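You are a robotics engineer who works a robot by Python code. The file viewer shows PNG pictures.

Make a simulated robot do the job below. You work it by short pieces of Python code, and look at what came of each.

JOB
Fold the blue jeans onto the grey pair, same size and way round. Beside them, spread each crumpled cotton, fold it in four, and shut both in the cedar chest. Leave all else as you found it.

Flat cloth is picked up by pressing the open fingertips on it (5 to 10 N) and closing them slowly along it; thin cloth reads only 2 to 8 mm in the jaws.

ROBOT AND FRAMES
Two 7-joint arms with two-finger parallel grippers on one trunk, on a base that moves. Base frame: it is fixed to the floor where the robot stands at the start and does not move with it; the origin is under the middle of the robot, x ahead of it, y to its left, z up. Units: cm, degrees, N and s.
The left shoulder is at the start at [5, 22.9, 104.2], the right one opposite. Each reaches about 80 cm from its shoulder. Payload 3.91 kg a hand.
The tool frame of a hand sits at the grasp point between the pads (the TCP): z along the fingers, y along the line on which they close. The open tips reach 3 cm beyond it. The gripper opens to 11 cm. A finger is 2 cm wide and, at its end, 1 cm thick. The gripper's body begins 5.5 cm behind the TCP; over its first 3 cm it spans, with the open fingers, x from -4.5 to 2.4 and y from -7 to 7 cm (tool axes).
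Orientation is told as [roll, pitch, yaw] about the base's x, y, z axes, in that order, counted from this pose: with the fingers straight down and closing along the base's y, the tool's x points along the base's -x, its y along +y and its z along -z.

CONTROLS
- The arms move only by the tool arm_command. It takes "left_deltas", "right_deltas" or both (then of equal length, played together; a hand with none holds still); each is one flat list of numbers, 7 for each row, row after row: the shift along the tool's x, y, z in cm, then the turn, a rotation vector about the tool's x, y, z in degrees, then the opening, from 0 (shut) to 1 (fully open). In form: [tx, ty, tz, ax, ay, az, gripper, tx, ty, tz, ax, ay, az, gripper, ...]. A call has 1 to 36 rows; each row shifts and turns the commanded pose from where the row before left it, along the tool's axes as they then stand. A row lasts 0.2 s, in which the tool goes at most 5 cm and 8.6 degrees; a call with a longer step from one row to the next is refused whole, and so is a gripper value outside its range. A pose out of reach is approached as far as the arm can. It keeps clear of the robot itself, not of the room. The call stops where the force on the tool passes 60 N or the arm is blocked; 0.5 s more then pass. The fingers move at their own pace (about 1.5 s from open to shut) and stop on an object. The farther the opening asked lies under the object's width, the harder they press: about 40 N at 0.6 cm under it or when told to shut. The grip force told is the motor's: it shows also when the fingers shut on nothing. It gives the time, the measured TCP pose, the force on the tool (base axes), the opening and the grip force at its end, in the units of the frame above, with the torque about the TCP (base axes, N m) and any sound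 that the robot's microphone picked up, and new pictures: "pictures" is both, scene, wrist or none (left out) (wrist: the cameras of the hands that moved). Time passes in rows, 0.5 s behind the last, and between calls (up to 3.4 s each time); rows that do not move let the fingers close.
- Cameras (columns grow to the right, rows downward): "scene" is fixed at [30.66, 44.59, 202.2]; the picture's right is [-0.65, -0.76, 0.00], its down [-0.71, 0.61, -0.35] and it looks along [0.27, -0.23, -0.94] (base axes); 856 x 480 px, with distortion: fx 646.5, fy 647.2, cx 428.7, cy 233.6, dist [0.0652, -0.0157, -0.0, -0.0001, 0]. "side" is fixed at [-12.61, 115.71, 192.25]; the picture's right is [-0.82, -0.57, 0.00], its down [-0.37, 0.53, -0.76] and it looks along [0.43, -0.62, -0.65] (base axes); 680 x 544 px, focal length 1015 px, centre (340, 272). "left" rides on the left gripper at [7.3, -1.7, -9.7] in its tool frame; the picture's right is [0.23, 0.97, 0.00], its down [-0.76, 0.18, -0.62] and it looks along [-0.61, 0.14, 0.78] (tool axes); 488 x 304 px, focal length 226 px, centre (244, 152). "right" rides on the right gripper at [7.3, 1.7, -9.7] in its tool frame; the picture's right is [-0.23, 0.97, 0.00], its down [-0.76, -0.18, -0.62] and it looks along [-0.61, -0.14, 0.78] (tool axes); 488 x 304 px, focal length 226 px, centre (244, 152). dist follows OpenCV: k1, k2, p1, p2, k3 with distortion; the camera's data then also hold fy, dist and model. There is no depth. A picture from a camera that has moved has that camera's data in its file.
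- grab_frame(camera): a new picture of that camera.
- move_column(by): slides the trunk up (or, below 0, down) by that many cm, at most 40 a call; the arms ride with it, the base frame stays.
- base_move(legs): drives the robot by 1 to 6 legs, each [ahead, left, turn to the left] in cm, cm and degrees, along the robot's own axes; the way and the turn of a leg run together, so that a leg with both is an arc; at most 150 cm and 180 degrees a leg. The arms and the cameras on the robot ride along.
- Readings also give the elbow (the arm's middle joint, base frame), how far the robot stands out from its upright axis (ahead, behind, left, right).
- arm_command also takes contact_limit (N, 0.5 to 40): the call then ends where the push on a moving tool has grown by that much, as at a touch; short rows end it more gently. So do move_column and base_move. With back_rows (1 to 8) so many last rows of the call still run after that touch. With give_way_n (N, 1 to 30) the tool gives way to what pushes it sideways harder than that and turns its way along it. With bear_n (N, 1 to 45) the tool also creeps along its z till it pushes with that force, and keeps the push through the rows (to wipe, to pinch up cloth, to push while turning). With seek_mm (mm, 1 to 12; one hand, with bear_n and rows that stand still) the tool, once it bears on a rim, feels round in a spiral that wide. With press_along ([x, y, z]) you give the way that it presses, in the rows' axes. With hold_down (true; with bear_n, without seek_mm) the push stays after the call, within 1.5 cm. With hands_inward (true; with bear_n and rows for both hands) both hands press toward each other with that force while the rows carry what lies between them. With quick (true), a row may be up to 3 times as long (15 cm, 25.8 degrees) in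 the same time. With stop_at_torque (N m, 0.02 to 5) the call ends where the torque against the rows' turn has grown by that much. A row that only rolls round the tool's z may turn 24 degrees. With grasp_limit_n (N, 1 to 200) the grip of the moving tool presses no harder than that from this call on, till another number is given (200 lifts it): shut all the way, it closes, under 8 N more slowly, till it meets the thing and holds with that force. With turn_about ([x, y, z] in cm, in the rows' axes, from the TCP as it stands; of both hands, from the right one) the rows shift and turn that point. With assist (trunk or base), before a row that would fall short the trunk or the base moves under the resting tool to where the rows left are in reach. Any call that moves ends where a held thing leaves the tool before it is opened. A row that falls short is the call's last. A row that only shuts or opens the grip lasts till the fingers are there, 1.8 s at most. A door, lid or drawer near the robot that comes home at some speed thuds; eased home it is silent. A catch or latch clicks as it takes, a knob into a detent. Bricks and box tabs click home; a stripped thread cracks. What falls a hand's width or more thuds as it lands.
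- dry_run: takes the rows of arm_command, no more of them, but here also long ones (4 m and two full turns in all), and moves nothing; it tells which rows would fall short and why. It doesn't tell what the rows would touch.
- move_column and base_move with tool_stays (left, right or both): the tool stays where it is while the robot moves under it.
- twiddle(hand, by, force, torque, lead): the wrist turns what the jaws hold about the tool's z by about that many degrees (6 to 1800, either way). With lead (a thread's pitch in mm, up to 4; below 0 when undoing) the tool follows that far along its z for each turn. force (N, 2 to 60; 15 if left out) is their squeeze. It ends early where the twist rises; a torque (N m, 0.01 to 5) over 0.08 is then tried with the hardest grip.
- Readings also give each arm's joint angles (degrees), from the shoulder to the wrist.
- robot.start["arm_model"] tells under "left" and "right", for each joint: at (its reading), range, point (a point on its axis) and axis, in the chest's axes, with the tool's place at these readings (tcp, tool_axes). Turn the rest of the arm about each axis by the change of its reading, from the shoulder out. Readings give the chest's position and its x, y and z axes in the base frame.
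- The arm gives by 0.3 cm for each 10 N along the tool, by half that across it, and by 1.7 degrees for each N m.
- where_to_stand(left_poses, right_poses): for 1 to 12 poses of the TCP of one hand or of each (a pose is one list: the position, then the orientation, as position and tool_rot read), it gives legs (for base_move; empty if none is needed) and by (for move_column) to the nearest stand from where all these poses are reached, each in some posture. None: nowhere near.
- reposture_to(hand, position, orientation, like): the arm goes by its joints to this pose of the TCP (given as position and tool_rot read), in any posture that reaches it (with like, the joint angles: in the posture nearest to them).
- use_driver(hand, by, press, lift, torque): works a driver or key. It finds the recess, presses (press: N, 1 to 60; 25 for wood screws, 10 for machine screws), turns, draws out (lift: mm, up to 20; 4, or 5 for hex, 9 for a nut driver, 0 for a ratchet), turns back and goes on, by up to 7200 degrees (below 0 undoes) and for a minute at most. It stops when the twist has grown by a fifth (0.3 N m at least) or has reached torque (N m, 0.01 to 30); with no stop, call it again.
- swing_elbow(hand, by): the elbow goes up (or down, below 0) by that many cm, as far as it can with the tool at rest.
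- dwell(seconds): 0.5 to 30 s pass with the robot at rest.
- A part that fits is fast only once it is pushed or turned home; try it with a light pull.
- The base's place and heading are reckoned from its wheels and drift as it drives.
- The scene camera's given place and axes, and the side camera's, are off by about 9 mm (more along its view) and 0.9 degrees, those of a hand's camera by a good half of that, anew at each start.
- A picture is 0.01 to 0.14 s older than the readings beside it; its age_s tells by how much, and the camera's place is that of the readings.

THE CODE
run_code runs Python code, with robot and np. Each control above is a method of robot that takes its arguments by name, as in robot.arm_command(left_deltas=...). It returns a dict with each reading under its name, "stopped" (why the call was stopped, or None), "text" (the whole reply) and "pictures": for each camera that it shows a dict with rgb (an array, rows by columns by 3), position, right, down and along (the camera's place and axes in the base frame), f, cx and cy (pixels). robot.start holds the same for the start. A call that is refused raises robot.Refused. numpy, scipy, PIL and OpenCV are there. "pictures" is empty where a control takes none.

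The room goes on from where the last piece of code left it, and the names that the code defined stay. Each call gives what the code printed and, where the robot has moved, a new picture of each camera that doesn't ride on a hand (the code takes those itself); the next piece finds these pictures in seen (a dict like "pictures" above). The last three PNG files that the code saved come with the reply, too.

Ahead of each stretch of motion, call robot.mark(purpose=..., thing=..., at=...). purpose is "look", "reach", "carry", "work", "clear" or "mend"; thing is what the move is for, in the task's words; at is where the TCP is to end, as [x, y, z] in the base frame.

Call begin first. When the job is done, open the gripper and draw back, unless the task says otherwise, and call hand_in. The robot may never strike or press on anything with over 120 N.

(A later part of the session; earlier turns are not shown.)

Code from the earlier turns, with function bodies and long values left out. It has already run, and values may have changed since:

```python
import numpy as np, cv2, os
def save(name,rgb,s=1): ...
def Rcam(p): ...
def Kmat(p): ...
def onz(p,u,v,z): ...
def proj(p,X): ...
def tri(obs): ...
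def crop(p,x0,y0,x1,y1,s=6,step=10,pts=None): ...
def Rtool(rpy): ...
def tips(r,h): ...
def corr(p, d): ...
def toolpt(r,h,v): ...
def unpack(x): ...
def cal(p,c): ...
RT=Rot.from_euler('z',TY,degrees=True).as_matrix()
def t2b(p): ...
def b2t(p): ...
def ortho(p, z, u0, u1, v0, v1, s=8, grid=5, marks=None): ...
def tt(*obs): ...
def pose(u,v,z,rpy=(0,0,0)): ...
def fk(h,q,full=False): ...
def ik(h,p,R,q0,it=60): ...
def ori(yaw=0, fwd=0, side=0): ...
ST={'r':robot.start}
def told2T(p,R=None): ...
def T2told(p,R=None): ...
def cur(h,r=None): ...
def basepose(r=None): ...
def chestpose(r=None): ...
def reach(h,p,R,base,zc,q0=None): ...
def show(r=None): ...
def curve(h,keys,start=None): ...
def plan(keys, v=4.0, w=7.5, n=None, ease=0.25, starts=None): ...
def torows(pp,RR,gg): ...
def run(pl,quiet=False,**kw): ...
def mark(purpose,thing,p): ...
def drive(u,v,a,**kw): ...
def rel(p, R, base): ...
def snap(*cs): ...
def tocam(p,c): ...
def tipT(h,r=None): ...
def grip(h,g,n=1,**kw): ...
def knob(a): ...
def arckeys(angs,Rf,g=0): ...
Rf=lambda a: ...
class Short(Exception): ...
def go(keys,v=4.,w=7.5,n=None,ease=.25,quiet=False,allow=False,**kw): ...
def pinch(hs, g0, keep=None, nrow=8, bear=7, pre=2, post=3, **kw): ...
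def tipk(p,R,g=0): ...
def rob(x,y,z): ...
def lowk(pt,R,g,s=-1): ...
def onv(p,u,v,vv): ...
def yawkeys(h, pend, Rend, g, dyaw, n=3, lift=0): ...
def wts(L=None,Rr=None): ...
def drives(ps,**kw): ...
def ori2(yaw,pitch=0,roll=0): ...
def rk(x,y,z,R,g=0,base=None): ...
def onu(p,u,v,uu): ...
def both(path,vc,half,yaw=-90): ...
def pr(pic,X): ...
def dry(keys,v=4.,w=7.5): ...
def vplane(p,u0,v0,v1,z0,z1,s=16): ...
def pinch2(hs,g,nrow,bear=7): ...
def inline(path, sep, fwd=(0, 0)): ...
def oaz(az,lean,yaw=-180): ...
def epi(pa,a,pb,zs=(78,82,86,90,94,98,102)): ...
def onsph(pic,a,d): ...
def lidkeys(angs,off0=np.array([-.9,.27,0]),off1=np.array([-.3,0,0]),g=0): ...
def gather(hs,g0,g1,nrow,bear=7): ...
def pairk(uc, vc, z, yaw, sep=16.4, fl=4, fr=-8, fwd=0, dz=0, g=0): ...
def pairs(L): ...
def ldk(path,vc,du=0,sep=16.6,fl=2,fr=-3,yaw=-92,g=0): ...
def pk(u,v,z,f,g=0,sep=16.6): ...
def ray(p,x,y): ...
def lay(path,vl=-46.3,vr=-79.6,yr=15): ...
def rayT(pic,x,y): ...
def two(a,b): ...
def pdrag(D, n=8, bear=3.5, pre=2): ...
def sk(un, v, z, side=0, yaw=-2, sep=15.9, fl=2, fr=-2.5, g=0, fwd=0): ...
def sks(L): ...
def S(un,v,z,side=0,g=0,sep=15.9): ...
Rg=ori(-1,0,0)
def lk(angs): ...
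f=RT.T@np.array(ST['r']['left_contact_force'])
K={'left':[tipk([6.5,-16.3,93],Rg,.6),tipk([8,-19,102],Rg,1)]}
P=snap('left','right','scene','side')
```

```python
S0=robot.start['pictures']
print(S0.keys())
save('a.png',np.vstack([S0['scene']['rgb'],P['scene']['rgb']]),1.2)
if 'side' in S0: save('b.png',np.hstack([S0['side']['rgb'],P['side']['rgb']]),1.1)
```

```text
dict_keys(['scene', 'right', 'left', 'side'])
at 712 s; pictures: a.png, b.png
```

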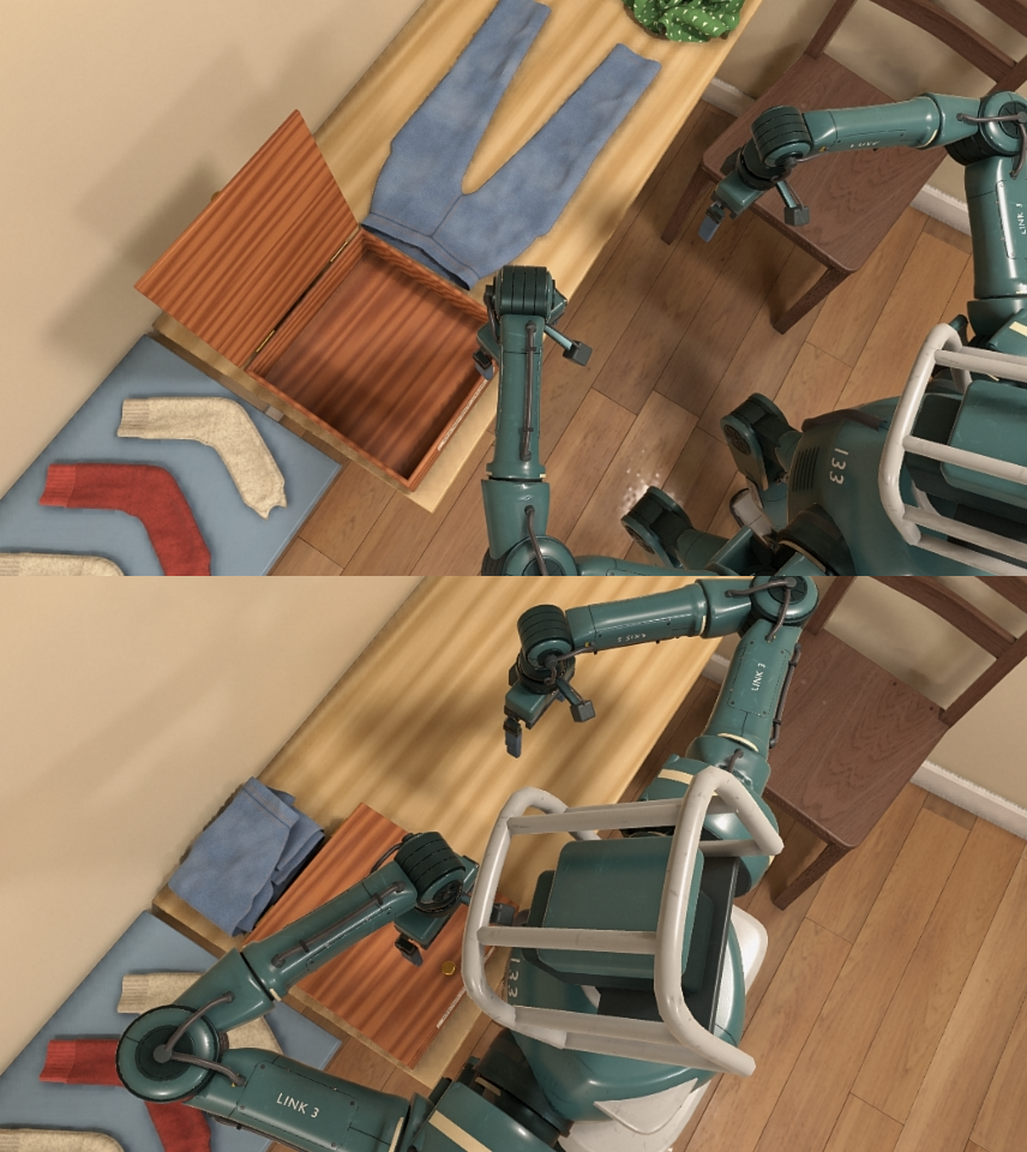

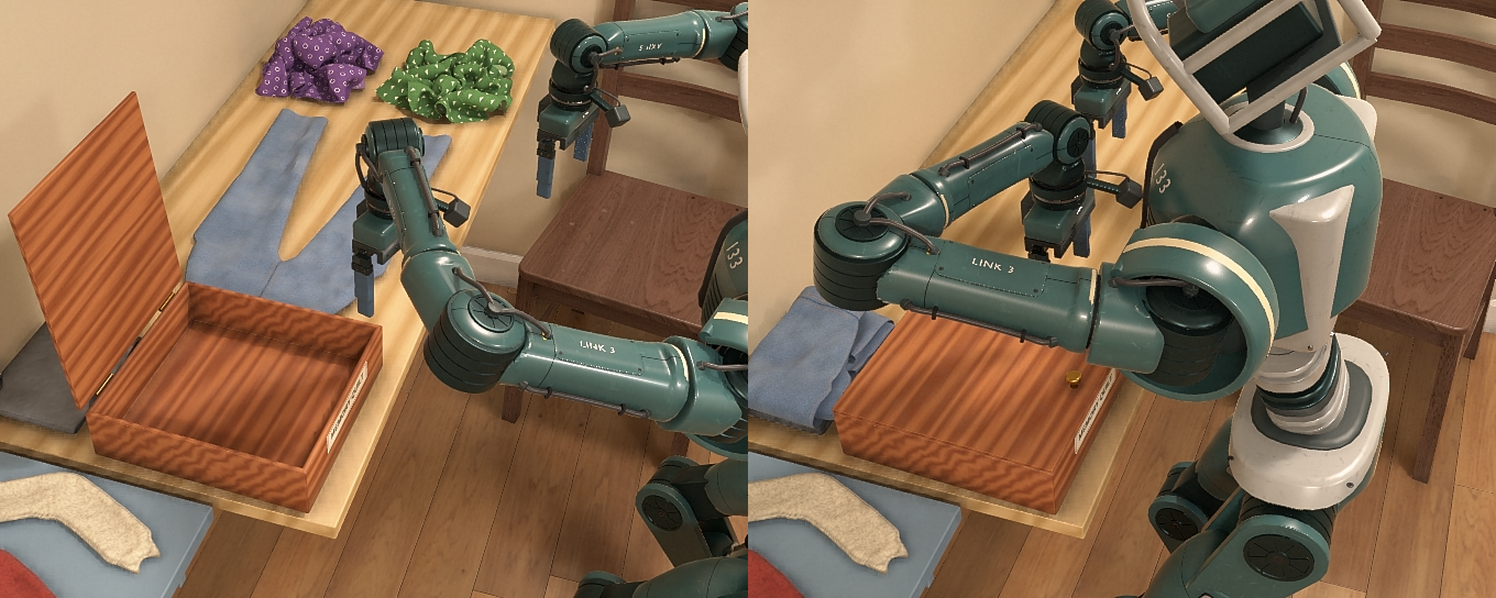

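Request:
hand_in()

```text
Handed in.
```

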